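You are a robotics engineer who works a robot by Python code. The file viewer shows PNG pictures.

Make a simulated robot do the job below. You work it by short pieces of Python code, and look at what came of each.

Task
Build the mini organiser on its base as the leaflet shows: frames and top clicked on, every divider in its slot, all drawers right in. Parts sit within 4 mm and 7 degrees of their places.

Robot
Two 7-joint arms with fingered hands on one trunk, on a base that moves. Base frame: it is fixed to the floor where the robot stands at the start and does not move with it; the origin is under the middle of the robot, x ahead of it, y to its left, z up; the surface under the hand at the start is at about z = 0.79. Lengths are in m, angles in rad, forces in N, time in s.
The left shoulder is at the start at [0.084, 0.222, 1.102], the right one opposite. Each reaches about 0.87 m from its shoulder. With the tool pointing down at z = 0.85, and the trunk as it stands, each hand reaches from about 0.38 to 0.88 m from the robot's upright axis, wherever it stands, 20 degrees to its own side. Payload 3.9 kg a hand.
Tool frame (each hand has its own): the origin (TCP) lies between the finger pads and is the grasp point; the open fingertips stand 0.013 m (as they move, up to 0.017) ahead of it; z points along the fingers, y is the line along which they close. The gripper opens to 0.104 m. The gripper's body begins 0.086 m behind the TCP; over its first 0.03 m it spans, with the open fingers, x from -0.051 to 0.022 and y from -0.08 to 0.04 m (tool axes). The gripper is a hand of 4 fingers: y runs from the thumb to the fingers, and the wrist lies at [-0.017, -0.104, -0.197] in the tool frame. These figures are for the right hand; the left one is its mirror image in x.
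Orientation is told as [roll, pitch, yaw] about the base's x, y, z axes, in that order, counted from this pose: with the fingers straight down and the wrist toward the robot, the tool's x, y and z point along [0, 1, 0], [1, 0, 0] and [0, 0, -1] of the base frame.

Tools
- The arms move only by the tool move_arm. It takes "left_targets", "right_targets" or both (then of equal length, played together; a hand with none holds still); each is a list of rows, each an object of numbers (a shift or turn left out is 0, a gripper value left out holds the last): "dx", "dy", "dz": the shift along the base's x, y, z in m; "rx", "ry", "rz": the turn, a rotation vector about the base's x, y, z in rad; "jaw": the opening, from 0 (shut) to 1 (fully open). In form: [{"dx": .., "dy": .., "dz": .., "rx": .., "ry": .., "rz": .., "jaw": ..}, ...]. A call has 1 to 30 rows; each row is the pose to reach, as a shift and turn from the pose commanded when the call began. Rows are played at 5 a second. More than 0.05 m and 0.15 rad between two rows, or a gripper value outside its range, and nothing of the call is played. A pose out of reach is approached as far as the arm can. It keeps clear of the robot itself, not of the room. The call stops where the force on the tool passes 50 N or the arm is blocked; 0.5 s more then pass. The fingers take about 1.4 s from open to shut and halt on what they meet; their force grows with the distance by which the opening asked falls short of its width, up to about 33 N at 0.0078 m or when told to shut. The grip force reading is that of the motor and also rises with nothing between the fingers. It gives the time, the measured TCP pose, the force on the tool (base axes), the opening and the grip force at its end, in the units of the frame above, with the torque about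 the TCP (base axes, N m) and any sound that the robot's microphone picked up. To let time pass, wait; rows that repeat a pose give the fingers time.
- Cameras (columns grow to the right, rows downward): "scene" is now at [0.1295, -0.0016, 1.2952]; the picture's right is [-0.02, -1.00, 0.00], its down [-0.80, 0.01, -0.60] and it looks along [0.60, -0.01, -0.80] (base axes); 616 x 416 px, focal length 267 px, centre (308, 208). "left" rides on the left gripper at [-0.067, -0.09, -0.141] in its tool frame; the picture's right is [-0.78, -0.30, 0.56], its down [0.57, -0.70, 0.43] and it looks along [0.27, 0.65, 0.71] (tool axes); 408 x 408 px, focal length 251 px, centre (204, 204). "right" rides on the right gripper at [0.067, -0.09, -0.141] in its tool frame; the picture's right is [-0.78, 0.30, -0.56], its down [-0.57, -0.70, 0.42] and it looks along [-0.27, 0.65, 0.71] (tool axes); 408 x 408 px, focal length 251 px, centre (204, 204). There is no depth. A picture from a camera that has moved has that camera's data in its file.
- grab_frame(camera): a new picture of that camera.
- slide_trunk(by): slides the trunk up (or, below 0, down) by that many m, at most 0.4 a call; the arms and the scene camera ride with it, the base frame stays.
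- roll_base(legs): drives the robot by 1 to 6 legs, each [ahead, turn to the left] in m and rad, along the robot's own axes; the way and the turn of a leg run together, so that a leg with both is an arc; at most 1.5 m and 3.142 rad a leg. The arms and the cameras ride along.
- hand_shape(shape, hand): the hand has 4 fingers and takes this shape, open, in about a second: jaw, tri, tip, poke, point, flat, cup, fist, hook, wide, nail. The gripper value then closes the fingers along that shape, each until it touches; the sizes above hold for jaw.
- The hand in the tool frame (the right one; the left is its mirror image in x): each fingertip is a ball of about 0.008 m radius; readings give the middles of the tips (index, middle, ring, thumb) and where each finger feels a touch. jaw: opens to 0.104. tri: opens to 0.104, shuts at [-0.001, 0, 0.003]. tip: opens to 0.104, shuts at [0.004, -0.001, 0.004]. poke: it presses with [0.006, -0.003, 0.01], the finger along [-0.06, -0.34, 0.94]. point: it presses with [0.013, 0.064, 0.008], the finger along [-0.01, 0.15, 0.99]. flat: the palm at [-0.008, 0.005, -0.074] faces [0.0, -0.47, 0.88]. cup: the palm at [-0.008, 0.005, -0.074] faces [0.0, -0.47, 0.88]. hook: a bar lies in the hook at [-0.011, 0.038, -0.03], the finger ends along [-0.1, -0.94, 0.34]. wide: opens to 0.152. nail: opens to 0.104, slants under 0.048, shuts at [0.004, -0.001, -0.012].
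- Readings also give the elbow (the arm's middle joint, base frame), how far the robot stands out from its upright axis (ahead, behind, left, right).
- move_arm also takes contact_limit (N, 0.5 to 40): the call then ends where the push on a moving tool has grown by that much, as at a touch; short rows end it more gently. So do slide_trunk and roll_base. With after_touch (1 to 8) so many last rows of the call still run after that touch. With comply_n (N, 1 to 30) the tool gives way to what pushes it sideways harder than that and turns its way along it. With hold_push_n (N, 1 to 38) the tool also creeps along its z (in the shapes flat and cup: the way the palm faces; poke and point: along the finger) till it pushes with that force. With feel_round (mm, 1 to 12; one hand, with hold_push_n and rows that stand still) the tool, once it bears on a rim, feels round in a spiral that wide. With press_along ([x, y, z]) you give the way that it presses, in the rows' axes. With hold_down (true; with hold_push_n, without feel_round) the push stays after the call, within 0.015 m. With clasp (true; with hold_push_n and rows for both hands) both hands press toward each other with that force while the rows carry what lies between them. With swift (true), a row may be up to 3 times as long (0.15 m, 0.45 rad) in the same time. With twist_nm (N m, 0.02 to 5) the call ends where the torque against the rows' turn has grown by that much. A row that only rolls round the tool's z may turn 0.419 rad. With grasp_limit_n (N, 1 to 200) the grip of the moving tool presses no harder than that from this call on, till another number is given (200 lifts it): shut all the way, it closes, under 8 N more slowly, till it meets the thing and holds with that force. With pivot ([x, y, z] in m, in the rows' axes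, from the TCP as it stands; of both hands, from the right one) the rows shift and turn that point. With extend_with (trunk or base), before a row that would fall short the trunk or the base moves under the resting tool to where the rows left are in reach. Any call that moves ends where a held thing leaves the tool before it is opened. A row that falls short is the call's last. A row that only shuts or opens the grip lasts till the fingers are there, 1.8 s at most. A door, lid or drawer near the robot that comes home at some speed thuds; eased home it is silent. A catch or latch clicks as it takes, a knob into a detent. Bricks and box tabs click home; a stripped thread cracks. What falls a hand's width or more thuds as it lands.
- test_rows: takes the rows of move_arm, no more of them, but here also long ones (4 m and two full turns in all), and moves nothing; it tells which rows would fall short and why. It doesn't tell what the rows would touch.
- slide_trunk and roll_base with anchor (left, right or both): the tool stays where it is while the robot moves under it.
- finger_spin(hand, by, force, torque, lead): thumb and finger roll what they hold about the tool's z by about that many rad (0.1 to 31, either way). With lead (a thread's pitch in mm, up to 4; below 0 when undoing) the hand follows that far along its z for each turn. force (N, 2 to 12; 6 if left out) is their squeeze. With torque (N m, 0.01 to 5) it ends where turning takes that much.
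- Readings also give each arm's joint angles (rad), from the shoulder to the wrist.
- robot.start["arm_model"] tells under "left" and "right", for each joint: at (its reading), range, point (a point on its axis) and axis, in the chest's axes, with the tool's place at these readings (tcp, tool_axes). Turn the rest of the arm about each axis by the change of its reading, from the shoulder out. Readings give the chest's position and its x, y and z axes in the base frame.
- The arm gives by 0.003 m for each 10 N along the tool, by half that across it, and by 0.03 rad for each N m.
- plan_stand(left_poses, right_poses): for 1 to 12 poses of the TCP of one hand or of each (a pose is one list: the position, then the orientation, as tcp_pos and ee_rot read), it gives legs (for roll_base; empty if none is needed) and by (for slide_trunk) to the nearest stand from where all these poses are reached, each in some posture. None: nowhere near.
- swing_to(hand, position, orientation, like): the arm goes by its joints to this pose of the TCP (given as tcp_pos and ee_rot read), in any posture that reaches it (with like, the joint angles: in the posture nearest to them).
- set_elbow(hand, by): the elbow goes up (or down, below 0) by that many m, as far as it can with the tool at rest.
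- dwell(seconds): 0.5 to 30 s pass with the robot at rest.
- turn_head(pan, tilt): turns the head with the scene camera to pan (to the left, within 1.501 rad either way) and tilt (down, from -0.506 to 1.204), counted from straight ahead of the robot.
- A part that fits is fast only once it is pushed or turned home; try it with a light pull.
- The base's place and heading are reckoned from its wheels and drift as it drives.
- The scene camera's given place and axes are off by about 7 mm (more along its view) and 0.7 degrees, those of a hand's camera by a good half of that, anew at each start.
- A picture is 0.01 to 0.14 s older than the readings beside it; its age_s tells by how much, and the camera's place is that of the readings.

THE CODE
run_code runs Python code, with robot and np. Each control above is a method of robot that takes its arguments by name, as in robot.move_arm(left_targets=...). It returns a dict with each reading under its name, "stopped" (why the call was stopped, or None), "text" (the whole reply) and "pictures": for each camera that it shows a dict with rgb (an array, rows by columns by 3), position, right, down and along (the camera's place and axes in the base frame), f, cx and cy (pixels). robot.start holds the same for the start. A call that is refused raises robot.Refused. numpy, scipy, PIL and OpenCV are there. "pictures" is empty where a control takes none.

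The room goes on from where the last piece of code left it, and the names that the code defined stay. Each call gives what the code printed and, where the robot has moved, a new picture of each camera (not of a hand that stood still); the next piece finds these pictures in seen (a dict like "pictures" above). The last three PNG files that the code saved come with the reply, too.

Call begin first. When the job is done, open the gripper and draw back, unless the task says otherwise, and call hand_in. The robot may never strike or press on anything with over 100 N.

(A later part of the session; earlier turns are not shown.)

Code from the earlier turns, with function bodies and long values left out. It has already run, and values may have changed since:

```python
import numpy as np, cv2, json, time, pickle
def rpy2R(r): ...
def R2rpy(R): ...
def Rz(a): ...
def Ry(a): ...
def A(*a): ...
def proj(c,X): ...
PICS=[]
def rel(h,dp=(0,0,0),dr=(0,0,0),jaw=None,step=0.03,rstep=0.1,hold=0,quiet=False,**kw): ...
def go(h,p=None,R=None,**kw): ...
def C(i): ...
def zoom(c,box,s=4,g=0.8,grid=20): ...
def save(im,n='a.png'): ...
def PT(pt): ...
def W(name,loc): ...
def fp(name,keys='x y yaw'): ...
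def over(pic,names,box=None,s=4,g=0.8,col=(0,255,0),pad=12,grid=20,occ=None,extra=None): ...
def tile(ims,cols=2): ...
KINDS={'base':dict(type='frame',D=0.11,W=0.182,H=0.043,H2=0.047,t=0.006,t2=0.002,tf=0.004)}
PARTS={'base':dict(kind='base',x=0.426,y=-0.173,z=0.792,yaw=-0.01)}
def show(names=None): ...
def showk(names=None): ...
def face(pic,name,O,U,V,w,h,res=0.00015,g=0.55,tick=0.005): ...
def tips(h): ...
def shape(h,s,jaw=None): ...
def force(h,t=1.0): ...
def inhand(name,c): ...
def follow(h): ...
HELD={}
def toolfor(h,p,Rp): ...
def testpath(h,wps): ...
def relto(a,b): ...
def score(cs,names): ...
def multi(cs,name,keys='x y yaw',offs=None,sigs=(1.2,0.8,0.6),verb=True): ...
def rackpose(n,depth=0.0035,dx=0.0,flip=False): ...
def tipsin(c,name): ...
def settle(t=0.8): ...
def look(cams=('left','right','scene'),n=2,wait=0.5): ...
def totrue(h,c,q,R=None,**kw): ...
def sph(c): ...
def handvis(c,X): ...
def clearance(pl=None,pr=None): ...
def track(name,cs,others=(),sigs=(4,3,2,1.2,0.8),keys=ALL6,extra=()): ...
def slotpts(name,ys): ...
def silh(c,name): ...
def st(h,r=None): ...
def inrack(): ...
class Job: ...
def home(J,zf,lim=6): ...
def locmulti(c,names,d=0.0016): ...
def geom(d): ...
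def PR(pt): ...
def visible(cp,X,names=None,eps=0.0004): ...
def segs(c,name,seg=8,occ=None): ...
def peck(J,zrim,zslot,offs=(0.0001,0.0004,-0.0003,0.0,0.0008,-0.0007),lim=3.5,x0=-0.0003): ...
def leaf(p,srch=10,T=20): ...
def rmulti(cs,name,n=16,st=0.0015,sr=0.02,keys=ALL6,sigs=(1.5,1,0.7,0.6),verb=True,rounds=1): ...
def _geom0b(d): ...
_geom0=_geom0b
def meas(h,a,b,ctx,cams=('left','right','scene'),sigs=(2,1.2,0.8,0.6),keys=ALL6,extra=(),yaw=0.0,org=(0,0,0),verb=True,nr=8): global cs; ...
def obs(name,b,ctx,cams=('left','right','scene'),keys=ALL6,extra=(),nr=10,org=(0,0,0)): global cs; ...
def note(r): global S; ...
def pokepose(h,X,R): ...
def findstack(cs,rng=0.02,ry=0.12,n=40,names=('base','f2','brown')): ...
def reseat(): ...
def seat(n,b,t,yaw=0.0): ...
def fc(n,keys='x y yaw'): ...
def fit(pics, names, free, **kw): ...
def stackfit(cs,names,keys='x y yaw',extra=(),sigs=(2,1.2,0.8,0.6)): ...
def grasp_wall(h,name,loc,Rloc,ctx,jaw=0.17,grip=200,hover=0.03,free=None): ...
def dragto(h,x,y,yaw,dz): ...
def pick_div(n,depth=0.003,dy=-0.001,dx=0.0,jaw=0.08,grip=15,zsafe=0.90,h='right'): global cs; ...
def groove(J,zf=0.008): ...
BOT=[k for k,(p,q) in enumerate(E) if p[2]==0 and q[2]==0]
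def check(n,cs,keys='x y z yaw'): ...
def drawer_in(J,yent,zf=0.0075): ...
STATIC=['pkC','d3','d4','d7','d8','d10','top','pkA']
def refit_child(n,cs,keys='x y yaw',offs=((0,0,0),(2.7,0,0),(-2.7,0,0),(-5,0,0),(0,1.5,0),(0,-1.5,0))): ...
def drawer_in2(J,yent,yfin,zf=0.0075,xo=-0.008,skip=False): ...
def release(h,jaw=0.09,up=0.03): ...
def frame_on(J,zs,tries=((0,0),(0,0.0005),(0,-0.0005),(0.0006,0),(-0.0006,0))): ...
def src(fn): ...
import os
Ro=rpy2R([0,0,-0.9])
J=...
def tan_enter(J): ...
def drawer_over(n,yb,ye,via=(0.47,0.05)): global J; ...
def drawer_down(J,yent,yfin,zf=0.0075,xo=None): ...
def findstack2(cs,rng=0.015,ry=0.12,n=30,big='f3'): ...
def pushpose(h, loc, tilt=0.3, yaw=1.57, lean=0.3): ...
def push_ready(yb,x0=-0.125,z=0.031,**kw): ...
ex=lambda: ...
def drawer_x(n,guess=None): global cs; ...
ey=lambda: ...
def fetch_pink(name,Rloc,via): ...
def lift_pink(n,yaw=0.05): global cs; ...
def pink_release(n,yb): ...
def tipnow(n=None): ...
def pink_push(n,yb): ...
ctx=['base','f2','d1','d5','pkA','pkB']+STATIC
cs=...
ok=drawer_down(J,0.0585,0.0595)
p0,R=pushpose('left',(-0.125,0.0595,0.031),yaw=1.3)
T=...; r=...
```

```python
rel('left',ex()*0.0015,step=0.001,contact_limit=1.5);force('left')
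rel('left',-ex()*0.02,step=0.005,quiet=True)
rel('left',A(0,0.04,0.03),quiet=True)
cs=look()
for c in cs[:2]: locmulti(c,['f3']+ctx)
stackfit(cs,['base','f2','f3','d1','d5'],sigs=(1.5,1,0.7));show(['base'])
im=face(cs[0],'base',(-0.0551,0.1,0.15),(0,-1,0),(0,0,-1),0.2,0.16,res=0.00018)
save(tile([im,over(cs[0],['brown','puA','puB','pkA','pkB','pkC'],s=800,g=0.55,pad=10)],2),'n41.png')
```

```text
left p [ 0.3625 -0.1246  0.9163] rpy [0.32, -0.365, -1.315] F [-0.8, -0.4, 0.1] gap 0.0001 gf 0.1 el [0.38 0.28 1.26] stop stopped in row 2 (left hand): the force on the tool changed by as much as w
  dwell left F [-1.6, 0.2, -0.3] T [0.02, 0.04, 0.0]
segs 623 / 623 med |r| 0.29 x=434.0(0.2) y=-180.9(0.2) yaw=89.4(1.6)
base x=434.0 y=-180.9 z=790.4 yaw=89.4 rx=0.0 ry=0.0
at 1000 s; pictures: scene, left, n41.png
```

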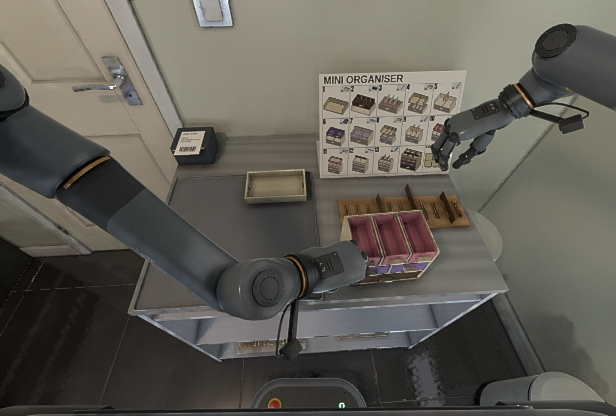

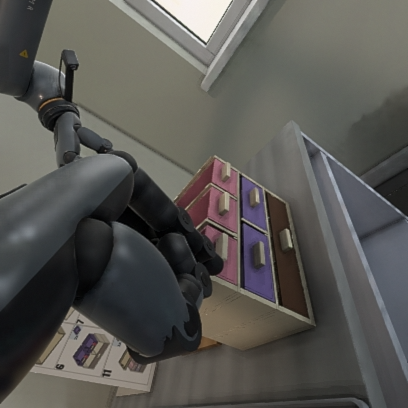

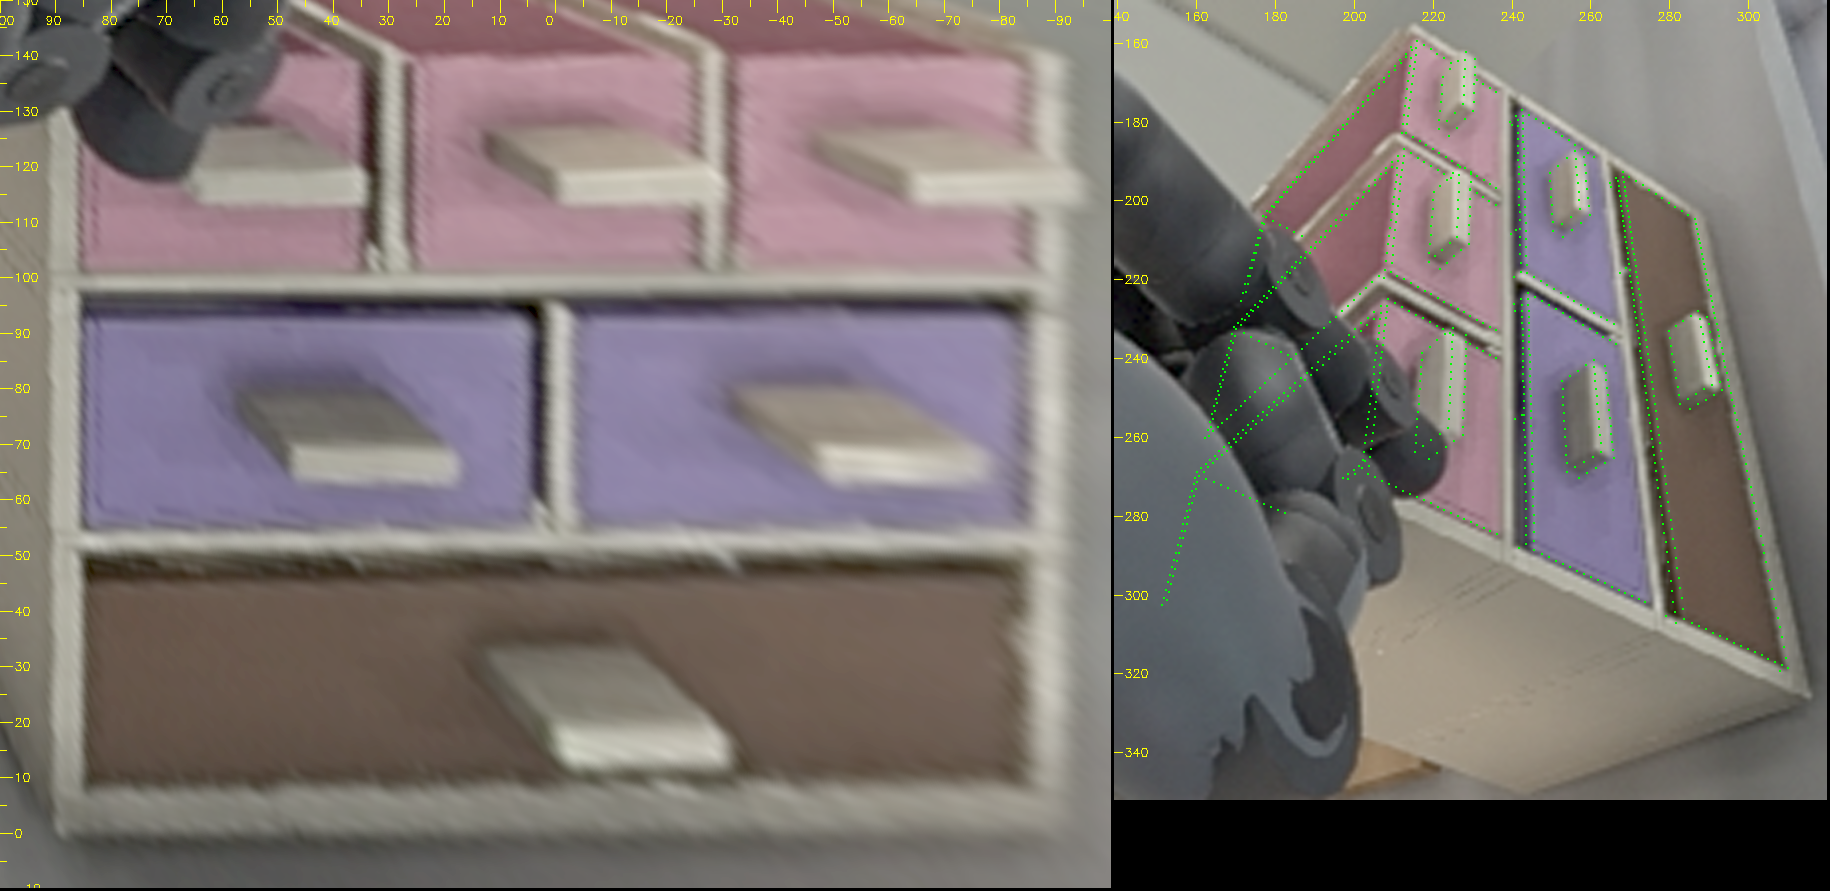

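```python
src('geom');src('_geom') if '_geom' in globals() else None
print(BOT)
rel('left',(0,0,0.07),quiet=True)
Rg=rpy2R([0,0.0,0.05])
if testpath('left',[(A(0.55,0.05,1.02),Rg),(A(0.70,0.10,0.93),Rg)]):
    go('left',A(0.55,0.05,1.02),Rg,quiet=True);shape('left','tri',0.2)
    go('left',A(0.70,0.12,0.93),Rg,quiet=True)
cs=look()
for c in cs[:2]: locmulti(c,['f3','base']+STATIC)
save(tile([over(cs[0],['top'],s=900,g=0.55,pad=20),over(cs[1],['top'],s=500,g=0.55,pad=20),over(cs[2],['top'],s=500,g=0.55,pad=20)],3),'n42.png')
```

```text
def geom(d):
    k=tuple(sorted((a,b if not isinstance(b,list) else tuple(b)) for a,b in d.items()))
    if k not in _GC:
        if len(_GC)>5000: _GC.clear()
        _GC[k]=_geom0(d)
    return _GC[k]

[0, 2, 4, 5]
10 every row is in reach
at 1010 s; pictures: scene, left, n42.png
```

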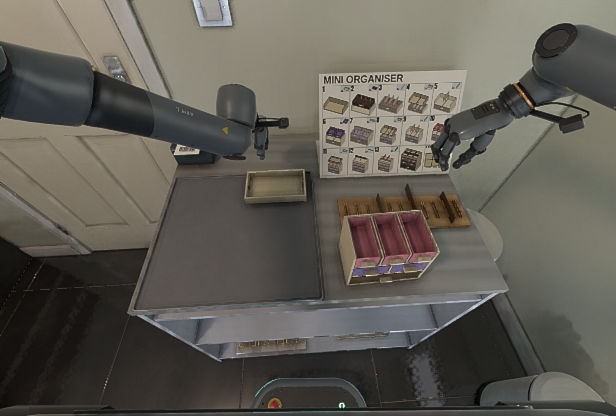

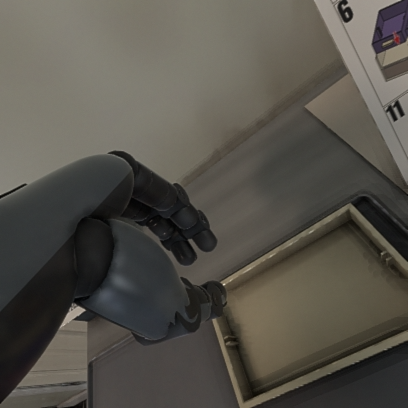

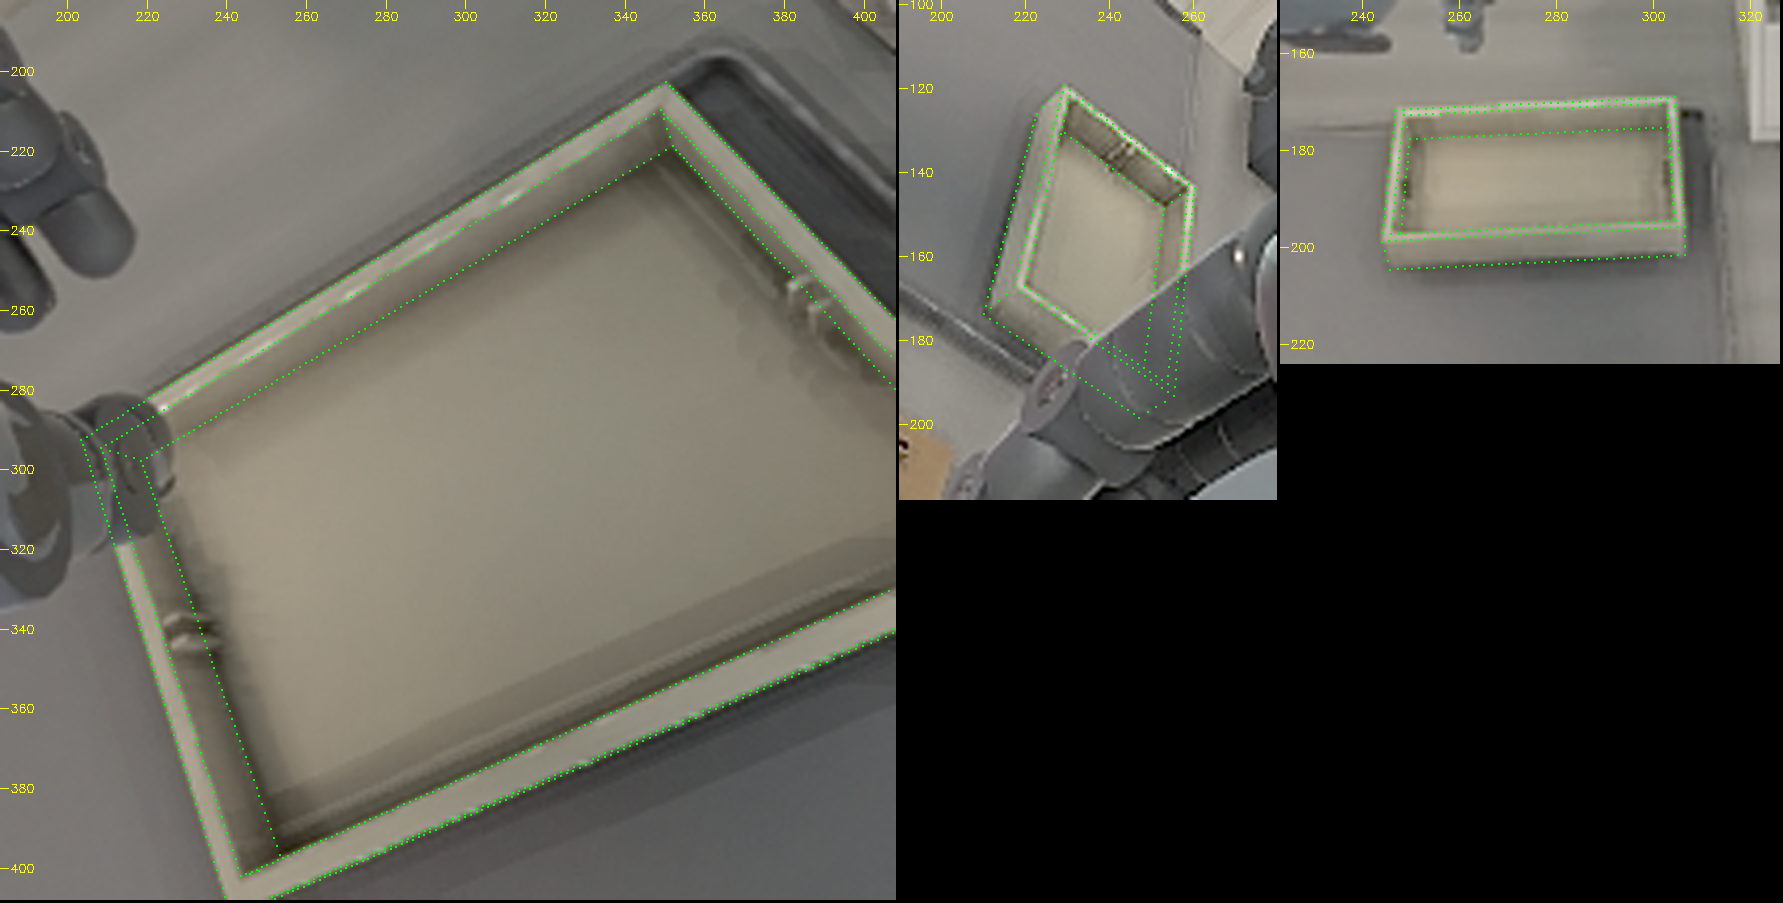

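```python
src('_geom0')
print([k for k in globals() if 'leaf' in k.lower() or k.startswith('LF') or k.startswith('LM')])
print(os.listdir('pics')[:10],len(PICS))
c=cs[1]
im=zoom(c,(220,240,408,408),s=6,g=0.7,grid=0)
save(np.ascontiguousarray(np.rot90(im,1)),'n43.png')
```

```text
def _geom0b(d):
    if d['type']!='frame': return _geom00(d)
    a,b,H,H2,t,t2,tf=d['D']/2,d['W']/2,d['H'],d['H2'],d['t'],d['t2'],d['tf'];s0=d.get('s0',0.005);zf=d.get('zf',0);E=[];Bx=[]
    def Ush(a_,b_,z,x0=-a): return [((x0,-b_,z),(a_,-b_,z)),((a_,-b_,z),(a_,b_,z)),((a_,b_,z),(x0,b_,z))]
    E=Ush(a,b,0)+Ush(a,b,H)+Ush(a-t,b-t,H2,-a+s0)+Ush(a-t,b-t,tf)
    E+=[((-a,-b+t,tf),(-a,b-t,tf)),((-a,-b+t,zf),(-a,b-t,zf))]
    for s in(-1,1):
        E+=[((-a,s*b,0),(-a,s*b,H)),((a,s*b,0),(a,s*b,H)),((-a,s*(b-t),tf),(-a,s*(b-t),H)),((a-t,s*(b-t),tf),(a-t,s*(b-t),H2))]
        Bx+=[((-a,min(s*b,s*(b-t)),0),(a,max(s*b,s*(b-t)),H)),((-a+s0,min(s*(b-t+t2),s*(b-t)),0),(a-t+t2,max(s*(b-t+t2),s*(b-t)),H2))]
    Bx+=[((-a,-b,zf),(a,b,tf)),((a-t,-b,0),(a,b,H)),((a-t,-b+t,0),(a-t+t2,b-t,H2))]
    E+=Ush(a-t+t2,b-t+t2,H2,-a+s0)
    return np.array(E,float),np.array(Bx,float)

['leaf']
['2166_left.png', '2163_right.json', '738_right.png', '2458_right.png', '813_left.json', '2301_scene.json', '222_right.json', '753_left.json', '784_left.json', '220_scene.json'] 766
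at 1010 s; pictures: n43.png
```

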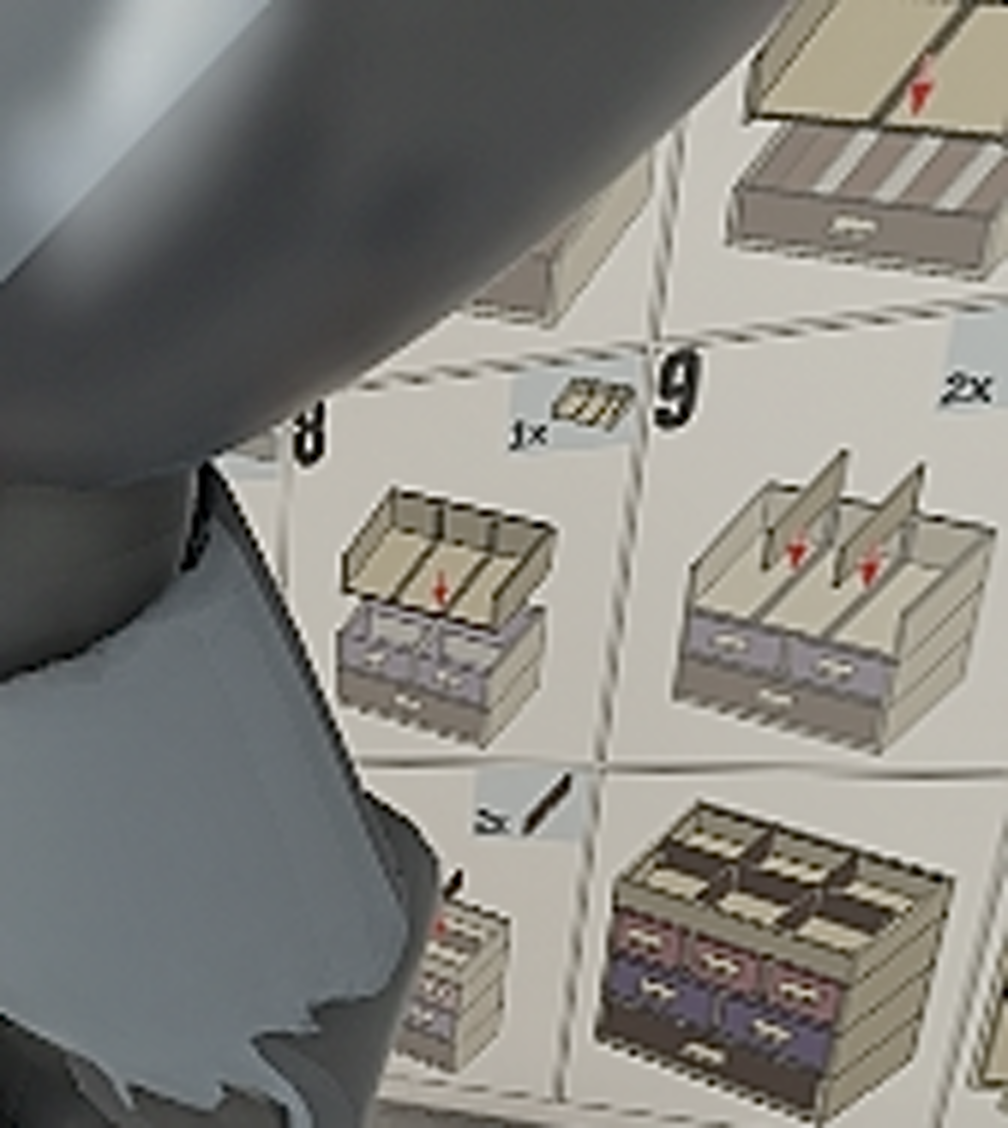

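```python
_geom0_prev=_geom0
def _geom0(d):
    if d['type']!='tray': return _geom0_prev(d)
    a,b,H,t,tf,zf=d['D']/2,d['W']/2,d['H'],d['t'],d['tf'],d['zf'];t2=0.0025
    def Rect(a_,b_,z): return [((-a_,-b_,z),(a_,-b_,z)),((a_,-b_,z),(a_,b_,z)),((a_,b_,z),(-a_,b_,z)),((-a_,b_,z),(-a_,-b_,z))]
    E=Rect(a,b,0)[:3]+[((-a,b-t,zf),(-a,-b+t,zf))]+Rect(a,b,H)+Rect(a-t,b-t,H)+Rect(a-t,b-t,tf)
    for sx in(-1,1):
        for s in(-1,1): E+=[((sx*a,s*b,0),(sx*a,s*b,H)),((sx*(a-t),s*(b-t),tf),(sx*(a-t),s*(b-t),H))]
    Bx=[((-a,-b,zf),(a,b,tf)),((a-t,-b,0),(a,b,H)),((-a,-b,zf),(-a+t,b,H)),((-a,-b,0),(a,-b+t,H)),((-a,b-t,0),(a,b,H))]
    return np.array(E,float),np.array(Bx,float)
if geom.__globals__ is not globals(): geom.__globals__['_geom0']=_geom0
old_top=(dict(PARTS['top']),dict(KINDS['top']))
KINDS['top']=dict(type='tray',D=0.1105,W=0.1812,H=0.0295,t=0.005,tf=0.0072,zf=0.005);PARTS['top']['z']=0.7946
tp=[c for c in PICS[-420:] if c['cam']!='scene' and 'dpar' in c]
def vis(c):
    uv=proj(C(c),W('top',[(-0.055,-0.09,0),(0.055,0.09,0),(0.055,-0.09,0),(-0.055,0.09,0)]));d=np.linalg.norm(C(c)['position']-PT(PARTS['top']))
    return ((uv>0)&(uv<408)).all(1).sum()>=3 and d<0.47
sel=[c for c in tp if vis(c)];print(len(sel),[(c['id'],c['cam'][0]) for c in sel])
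```

```text
40 [(357, 'l'), (398, 'l'), (454, 'l'), (457, 'r'), (458, 'r'), (459, 'l'), (462, 'l'), (465, 'l'), (468, 'l'), (471, 'l'), (474, 'l'), (477, 'l'), (480, 'l'), (519, 'r'), (520, 'r'), (524, 'l'), (527, 'l'), (530, 'l'), (533, 'l'), (536, 'l'), (539, 'l'), (542, 'l'), (545, 'l'), (548, 'l'), (559, 'l'), (562, 'l'), (565, 'l'), (568, 'l'), (571, 'l'), (574, 'l'), (577, 'l'), (580, 'l'), (583, 'l'), (586, 'l'), (589, 'l'), (594, 'l'), (685, 'l'), (686, 'l'), (687, 'l'), (763, 'l')]
at 1010 s; pictures: none, as the robot has not moved
```

```python
ids=[357,457,519,594,685,687,763];pp=[[c for c in PICS if c['id']==i][0] for i in ids]+[cs[1],cs[2]]
K=KINDS['top']
fit(pp,['top'],fp('top','x y yaw')+[(K,k) for k in('D','W','H','t','tf','zf')],camfree=[c['id'] for c in pp if c['cam']!='scene'],sigs=(2,1.2,0.8,0.6))
showk(['top']);show(['top'])
save(tile([over(c,['top'],s=620,g=0.55,pad=10) for c in pp[:6]],3),'n44.png')
```

```text
segs 799 / 619 med |r| 0.08 x=680.1(0.7) y=92.8(0.4) yaw=52.7(1.9) D=110.7(0.4) W=180.8(0.5) H=30.2(0.6) t=5.4(0.1) tf=8.4(0.7) zf=5.9(0.7)
top D=110.7 W=180.8 H=30.2 t=5.4 tf=8.4 zf=5.9
top x=680.1 y=92.8 z=794.6 yaw=52.7
at 1010 s; pictures: n44.png
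```

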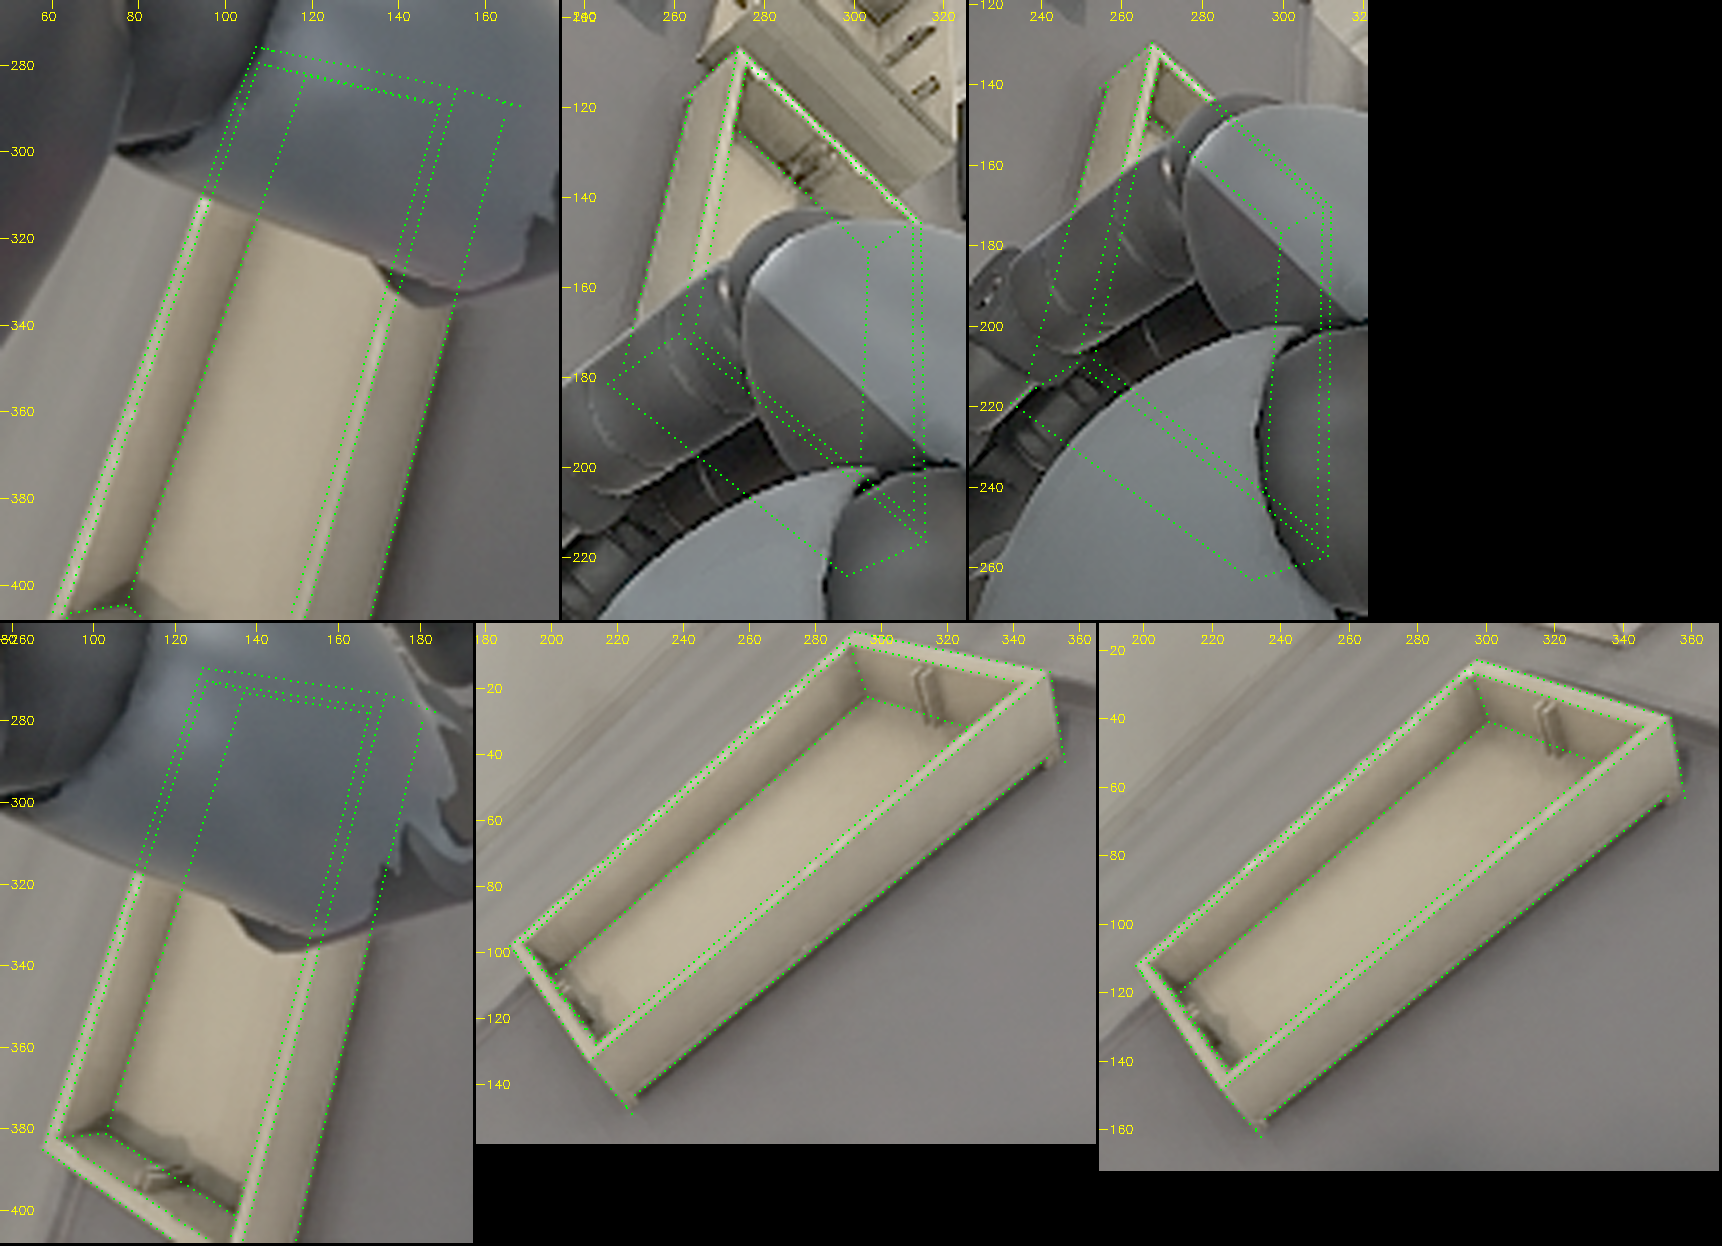

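```python
K.update(H=0.0298,tf=0.008,zf=0.0054,t=0.0052);PARTS['top']['z']=0.795
STATIC[:]=['d4','d7','d10']
loc=(0.0527,0.0,0.021);Rloc=Rz(-0.04)@Ry(0.03)
if grasp_wall('left','top',loc,Rloc,STATIC+['f3','base']):
    rel('left',(0,0,0.02),step=0.004,contact_limit=6);rel('left',(0,0,0.04),step=0.01,quiet=True);tips('left')
    cs=look();follow('left');n='top'
    locmulti(cs[1],STATIC+['base','f2','f3'])
    rmulti(cs,n,n=24,st=0.003,sr=0.04,sigs=(5,3,1.5,0.8,0.6),rounds=2);inhand(n,cs[0]);show([n])
    save(tile([over(c,[n],s=620,g=0.55,pad=30) for c in cs],3),'n45.png')
```

```text
segs 98 / 105 med |r| 0.15 x=680.7(0.8) y=93.0(0.7) yaw=54.2(3.5)
left p [0.7351 0.0945 0.8176] rpy [0.001, 0.036, 0.009] F [0.7, 0.5, -0.8] gap 0.0164 gf 0.1 el [0.38 0.25 1.21] stop None
  tips in top [[70.3, -7.5, 19.4], [70.6, 11.7, 20.0], [49.4, 31.1, 77.9], [36.7, 1.8, 21.4]]
  in hand [ -3.1 -53.   25.7] [  0. -33.  40.]
left p [0.734  0.0968 0.8193] rpy [0.0, 0.032, 0.013] F [0.5, 0.4, 0.1] gap 0.0 gf 32.4 el [0.38 0.25 1.21] stop None
  tips [[-0.0065, 0.007, 0.005], [0.011, 0.0071, 0.004], [0.0297, -0.007, -0.0587], [0.0012, -0.0078, 0.002]] [('left_touch', [[-0.0069, 0.0022, 0.0048], [0.0111, 0.0024, 0.0029], None, [0.0018, -0.0026, 0.0023]])]
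left p [0.7354 0.0935 0.8387] rpy [0.001, 0.032, 0.013] F [-0.3, -0.8, -1.2] gap 0.0 gf 32.8 el [0.38 0.26 1.23] stop None
  tips [[-0.0065, 0.007, 0.005], [0.011, 0.0071, 0.004], [0.0297, -0.0049, -0.0639], [0.0012, -0.0078, 0.002]] [('left_touch', [[-0.0081, 0.002, 0.005], [0.0101, 0.0019, 0.0029], None, [0.0002, -0.0033, 0.0014]])]
  rmulti top [(125, (0.0, 0.0, 0.0)), (125, (-0.0, 0.0, 0.0)), (125, (-0.0, 0.0, 0.0)), (125, (0.0, 0.0, 0.0)), (124, (-0.0, 0.0, 0.0))]
  in hand [ -1.5 -53.6  24.8] [23. -7. 24.]
top x=680.5 y=95.1 z=856.9 yaw=38.0 rx=25.1 ry=24.3
at 1020 s; pictures: scene, left, n45.png
```

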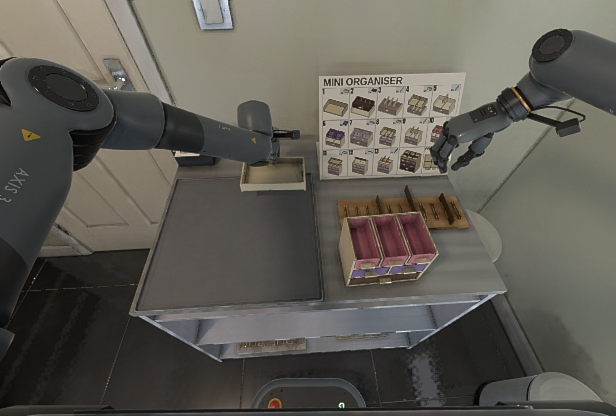

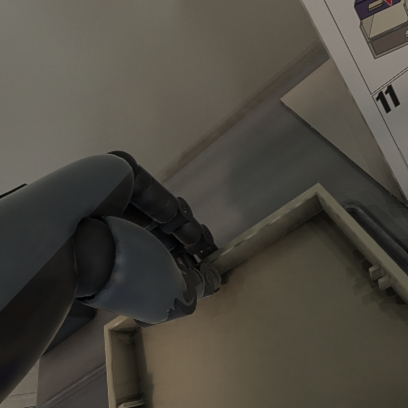

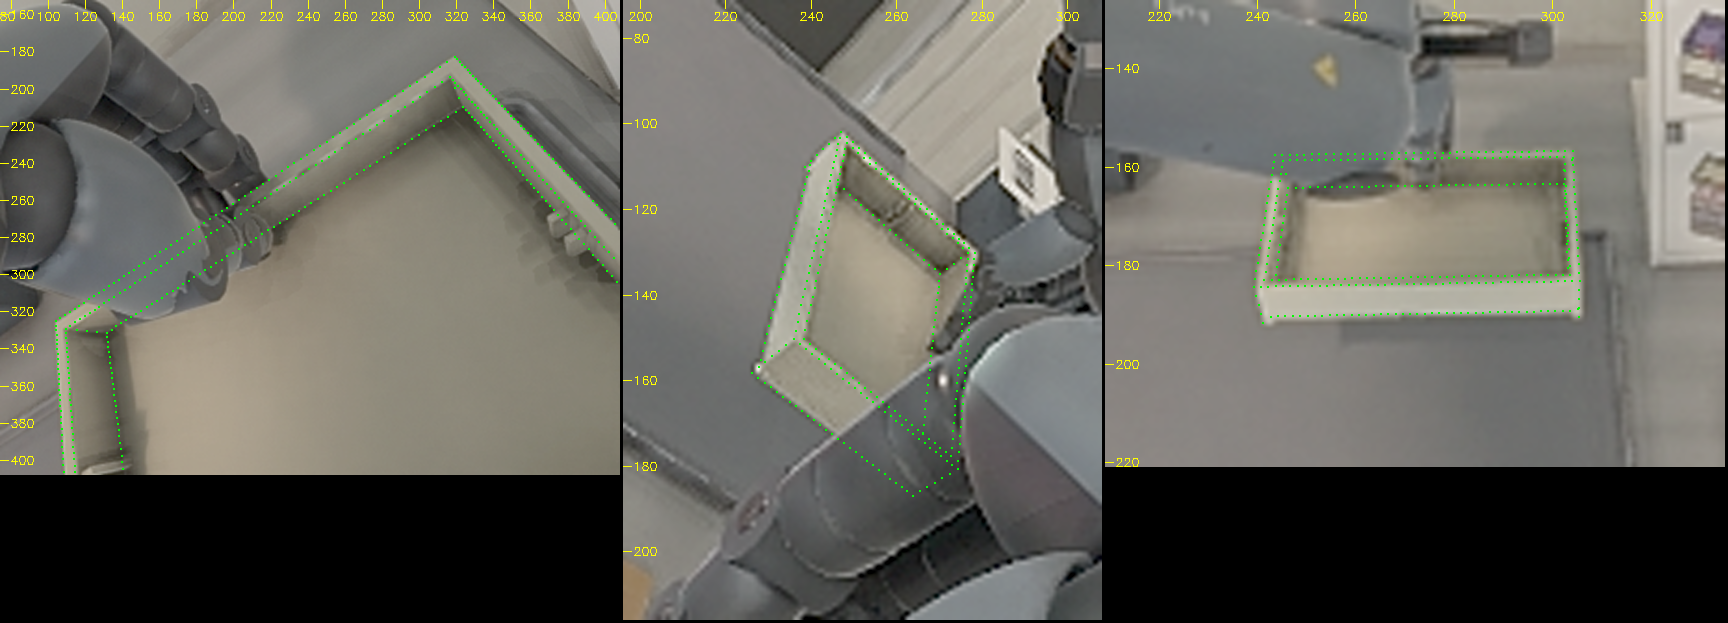

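```python
go('right',A(0.565,-0.365,1.0),rpy2R([0,0,1.5]),quiet=True)
ctx=['base','f2','pkA','pkB','pkC']+STATIC
J=Job('left','top','f3',(0,0,0),0.0,ctx);Rb=PR(PARTS['f3'])
w1=toolfor('left',A(0.63,0.095,0.96),PR(PARTS['top']))
w2=toolfor('left',A(0.50,0.02,0.962),Rb)
w3=toolfor('left',W('f3',(0,0,0.072)),Rb);w4=toolfor('left',W('f3',(0,0,0.046)),Rb)
print(w3[0],R2rpy(w3[1]),clearance(w3,None))
if testpath('left',[w1,w2,w3,w4]):
    for w in(w1,w2,w3): go('left',*w,step=0.025,rstep=0.07,quiet=True)
    follow('left');J.m(sigs=(3,2,1.2,0.8,0.6),nr=12);J.to((0,0,0.060));J.m(nr=12)
    J.show('n46.png',n=2,size=900,both=True)
```

```text
[ 0.4875 -0.1753  0.9795] [-0.0232  0.0063  0.0655] 0.13555225521372033
10 every row is in reach
  top/f3 t [ 2.28 -0.02 70.56] r [-8. -8.  4.] | hand [ -1.8 -54.   25.1] | sc 202/279 F [0.13, -0.18, -1.43]
  top/f3 t [-0.63 -0.23 60.74] r [ 3. -1.  5.] | hand [ -1.9 -54.1  25.1] | sc 190/273 F [0.05, 0.18, -1.32]
at 1029 s; pictures: scene, right, left, n46.png
```

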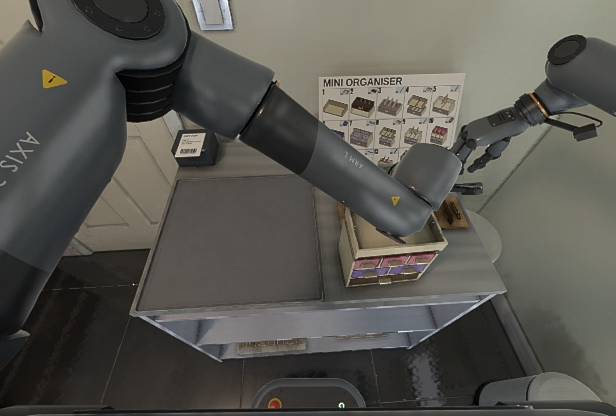

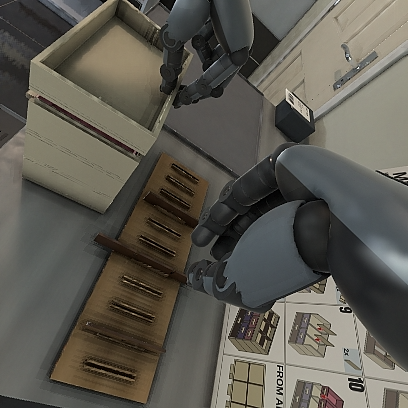

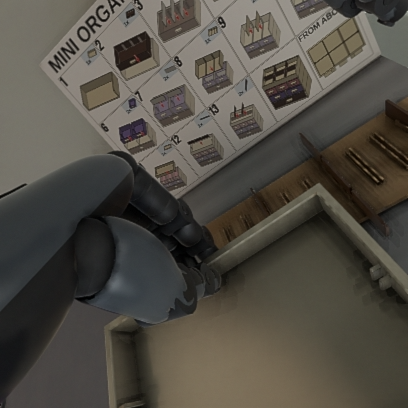

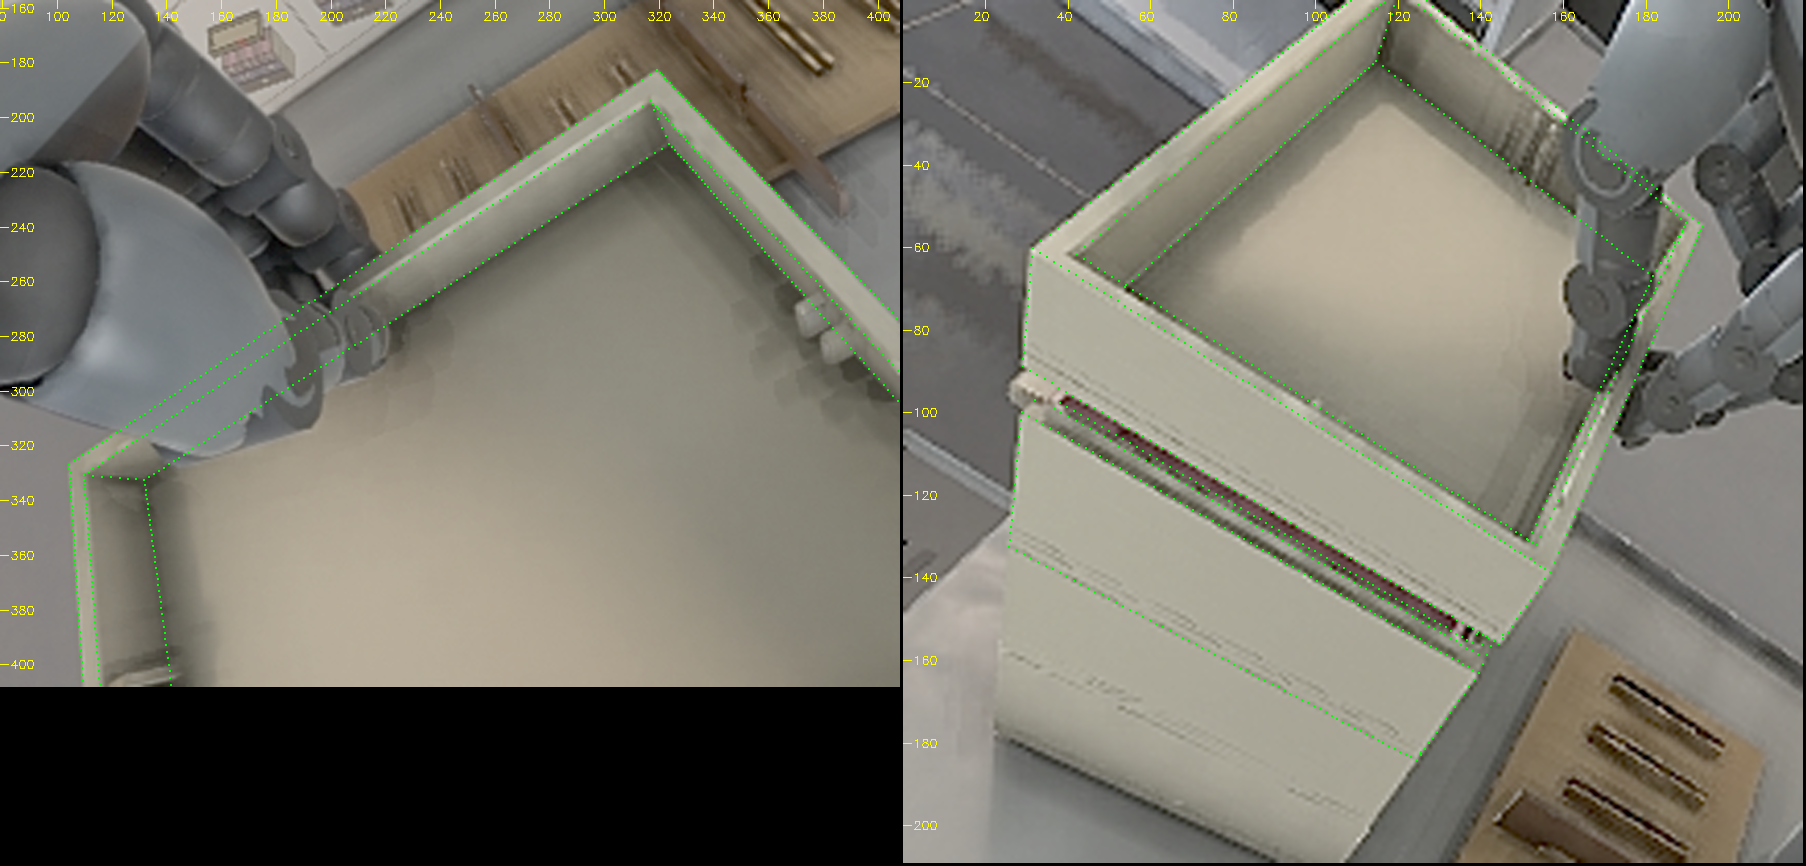

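```python
zs=0.0463
for k in range(4):
    J.to((0,0,zs+0.0062));t,r=J.m(nr=12)
    if abs(t[0])<0.0006 and abs(t[1])<0.0006 and np.abs(r).max()<0.006: break
res=rel('left',(0,0,zs-0.003-t[2]),contact_limit=3.5,step=0.001);t,r=J.m(nr=12)
ims=[face(cs[1],'f3',(-0.065,-0.0905,0.085),(1,0,0),(0,0,-1),0.13,0.06,res=0.00015),zoom(cs[2],(330,220,460,300),s=6,g=0.6)]
save(tile(ims,2),'n47.png')
```

```text
top/f3 t [-1.1  -0.05 52.71] r [ 2. -2. -4.] | hand [ -1.8 -54.1  25. ] | sc 190/273 F [-0.16, -0.21, -1.39]
  top/f3 t [ 0.02 -0.39 51.91] r [ 3.  6. -5.] | hand [ -1.8 -54.1  24.8] | sc 180/278 F [0.07, 0.44, -1.08]
left p [ 0.4882 -0.1765  0.955 ] rpy [-0.015, 0.011, 0.059] F [-0.3, 0.5, 0.9] gap 0.0 gf 33.1 el [0.36 0.14 1.32] stop stopped in row 8 (left hand): the force on the tool changed by as much as w
  top/f3 t [ 0.23  0.4  47.  ] r [19.  3. -1.] | hand [ -1.6 -54.3  24.8] | sc 170/271 F [-0.53, 0.59, 0.84]
at 1034 s; pictures: scene, left, n47.png
```

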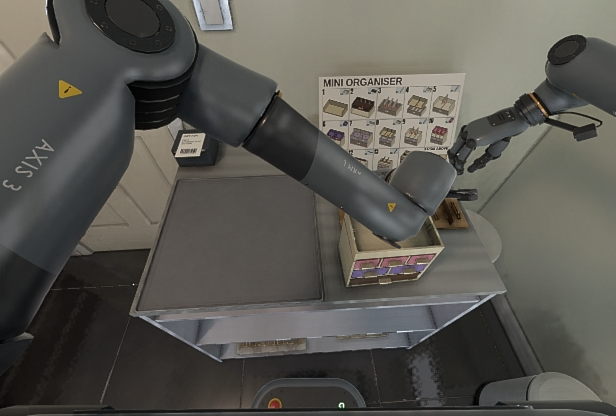

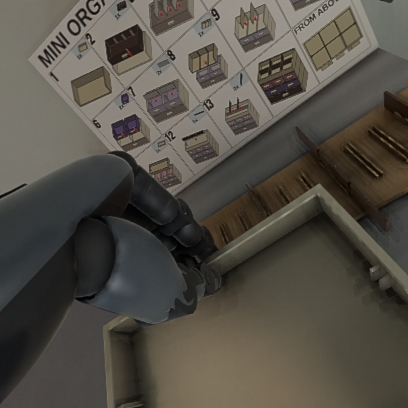

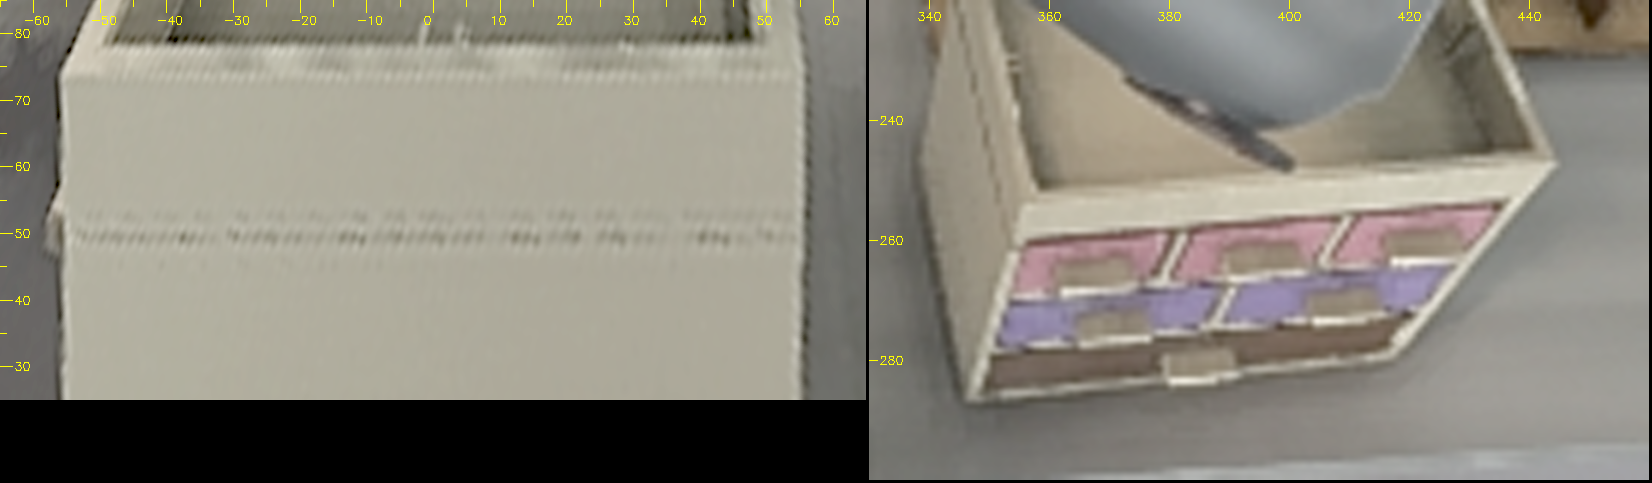

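```python
rel('left',jaw=0.16,hold=3);HELD.pop('left',None)
rel('left',(0,0,0.012),step=0.003,contact_limit=4)
rel('left',(0,0,0.035),step=0.01,quiet=True)
go('left',A(0.46,-0.02,1.03),Ro,quiet=True)
go('left',A(0.46,0.02,0.99),Ro,quiet=True)
cs=look()
for c in cs[:2]: locmulti(c,['base','f2','f3']+STATIC)
stackfit(cs,['base','f2','f3'],sigs=(1.5,1,0.7));show(['base'])
obs('top','f3',ctx)
ims=[face(cs[0],'f3',(0.065,0.0905,0.085),(-1,0,0),(0,0,-1),0.13,0.1,res=0.00018),face(cs[1],'f3',(-0.065,-0.0905,0.085),(1,0,0),(0,0,-1),0.13,0.1,res=0.00018)]
save(tile(ims,2),'n48.png')
```

```text
left p [ 0.4884 -0.1768  0.9547] rpy [-0.014, 0.014, 0.06] F [0.7, 0.2, -0.2] gap 0.0173 gf 0.1 el [0.36 0.14 1.32] stop None
left p [ 0.4867 -0.1773  0.9657] rpy [-0.016, 0.014, 0.057] F [-0.8, -0.2, 1.1] gap 0.0173 gf 0.0 el [0.36 0.14 1.33] stop None
segs 429 / 352 med |r| 0.18 x=433.9(0.3) y=-180.7(0.3) yaw=93.5(1.9)
base x=433.9 y=-180.7 z=790.4 yaw=93.5 rx=0.0 ry=0.0
  sc 212
  top in f3: t [ 0.23  0.57 45.89] r [ 0.3 -5.  -4.6]
at 1042 s; pictures: scene, left, n48.png
```

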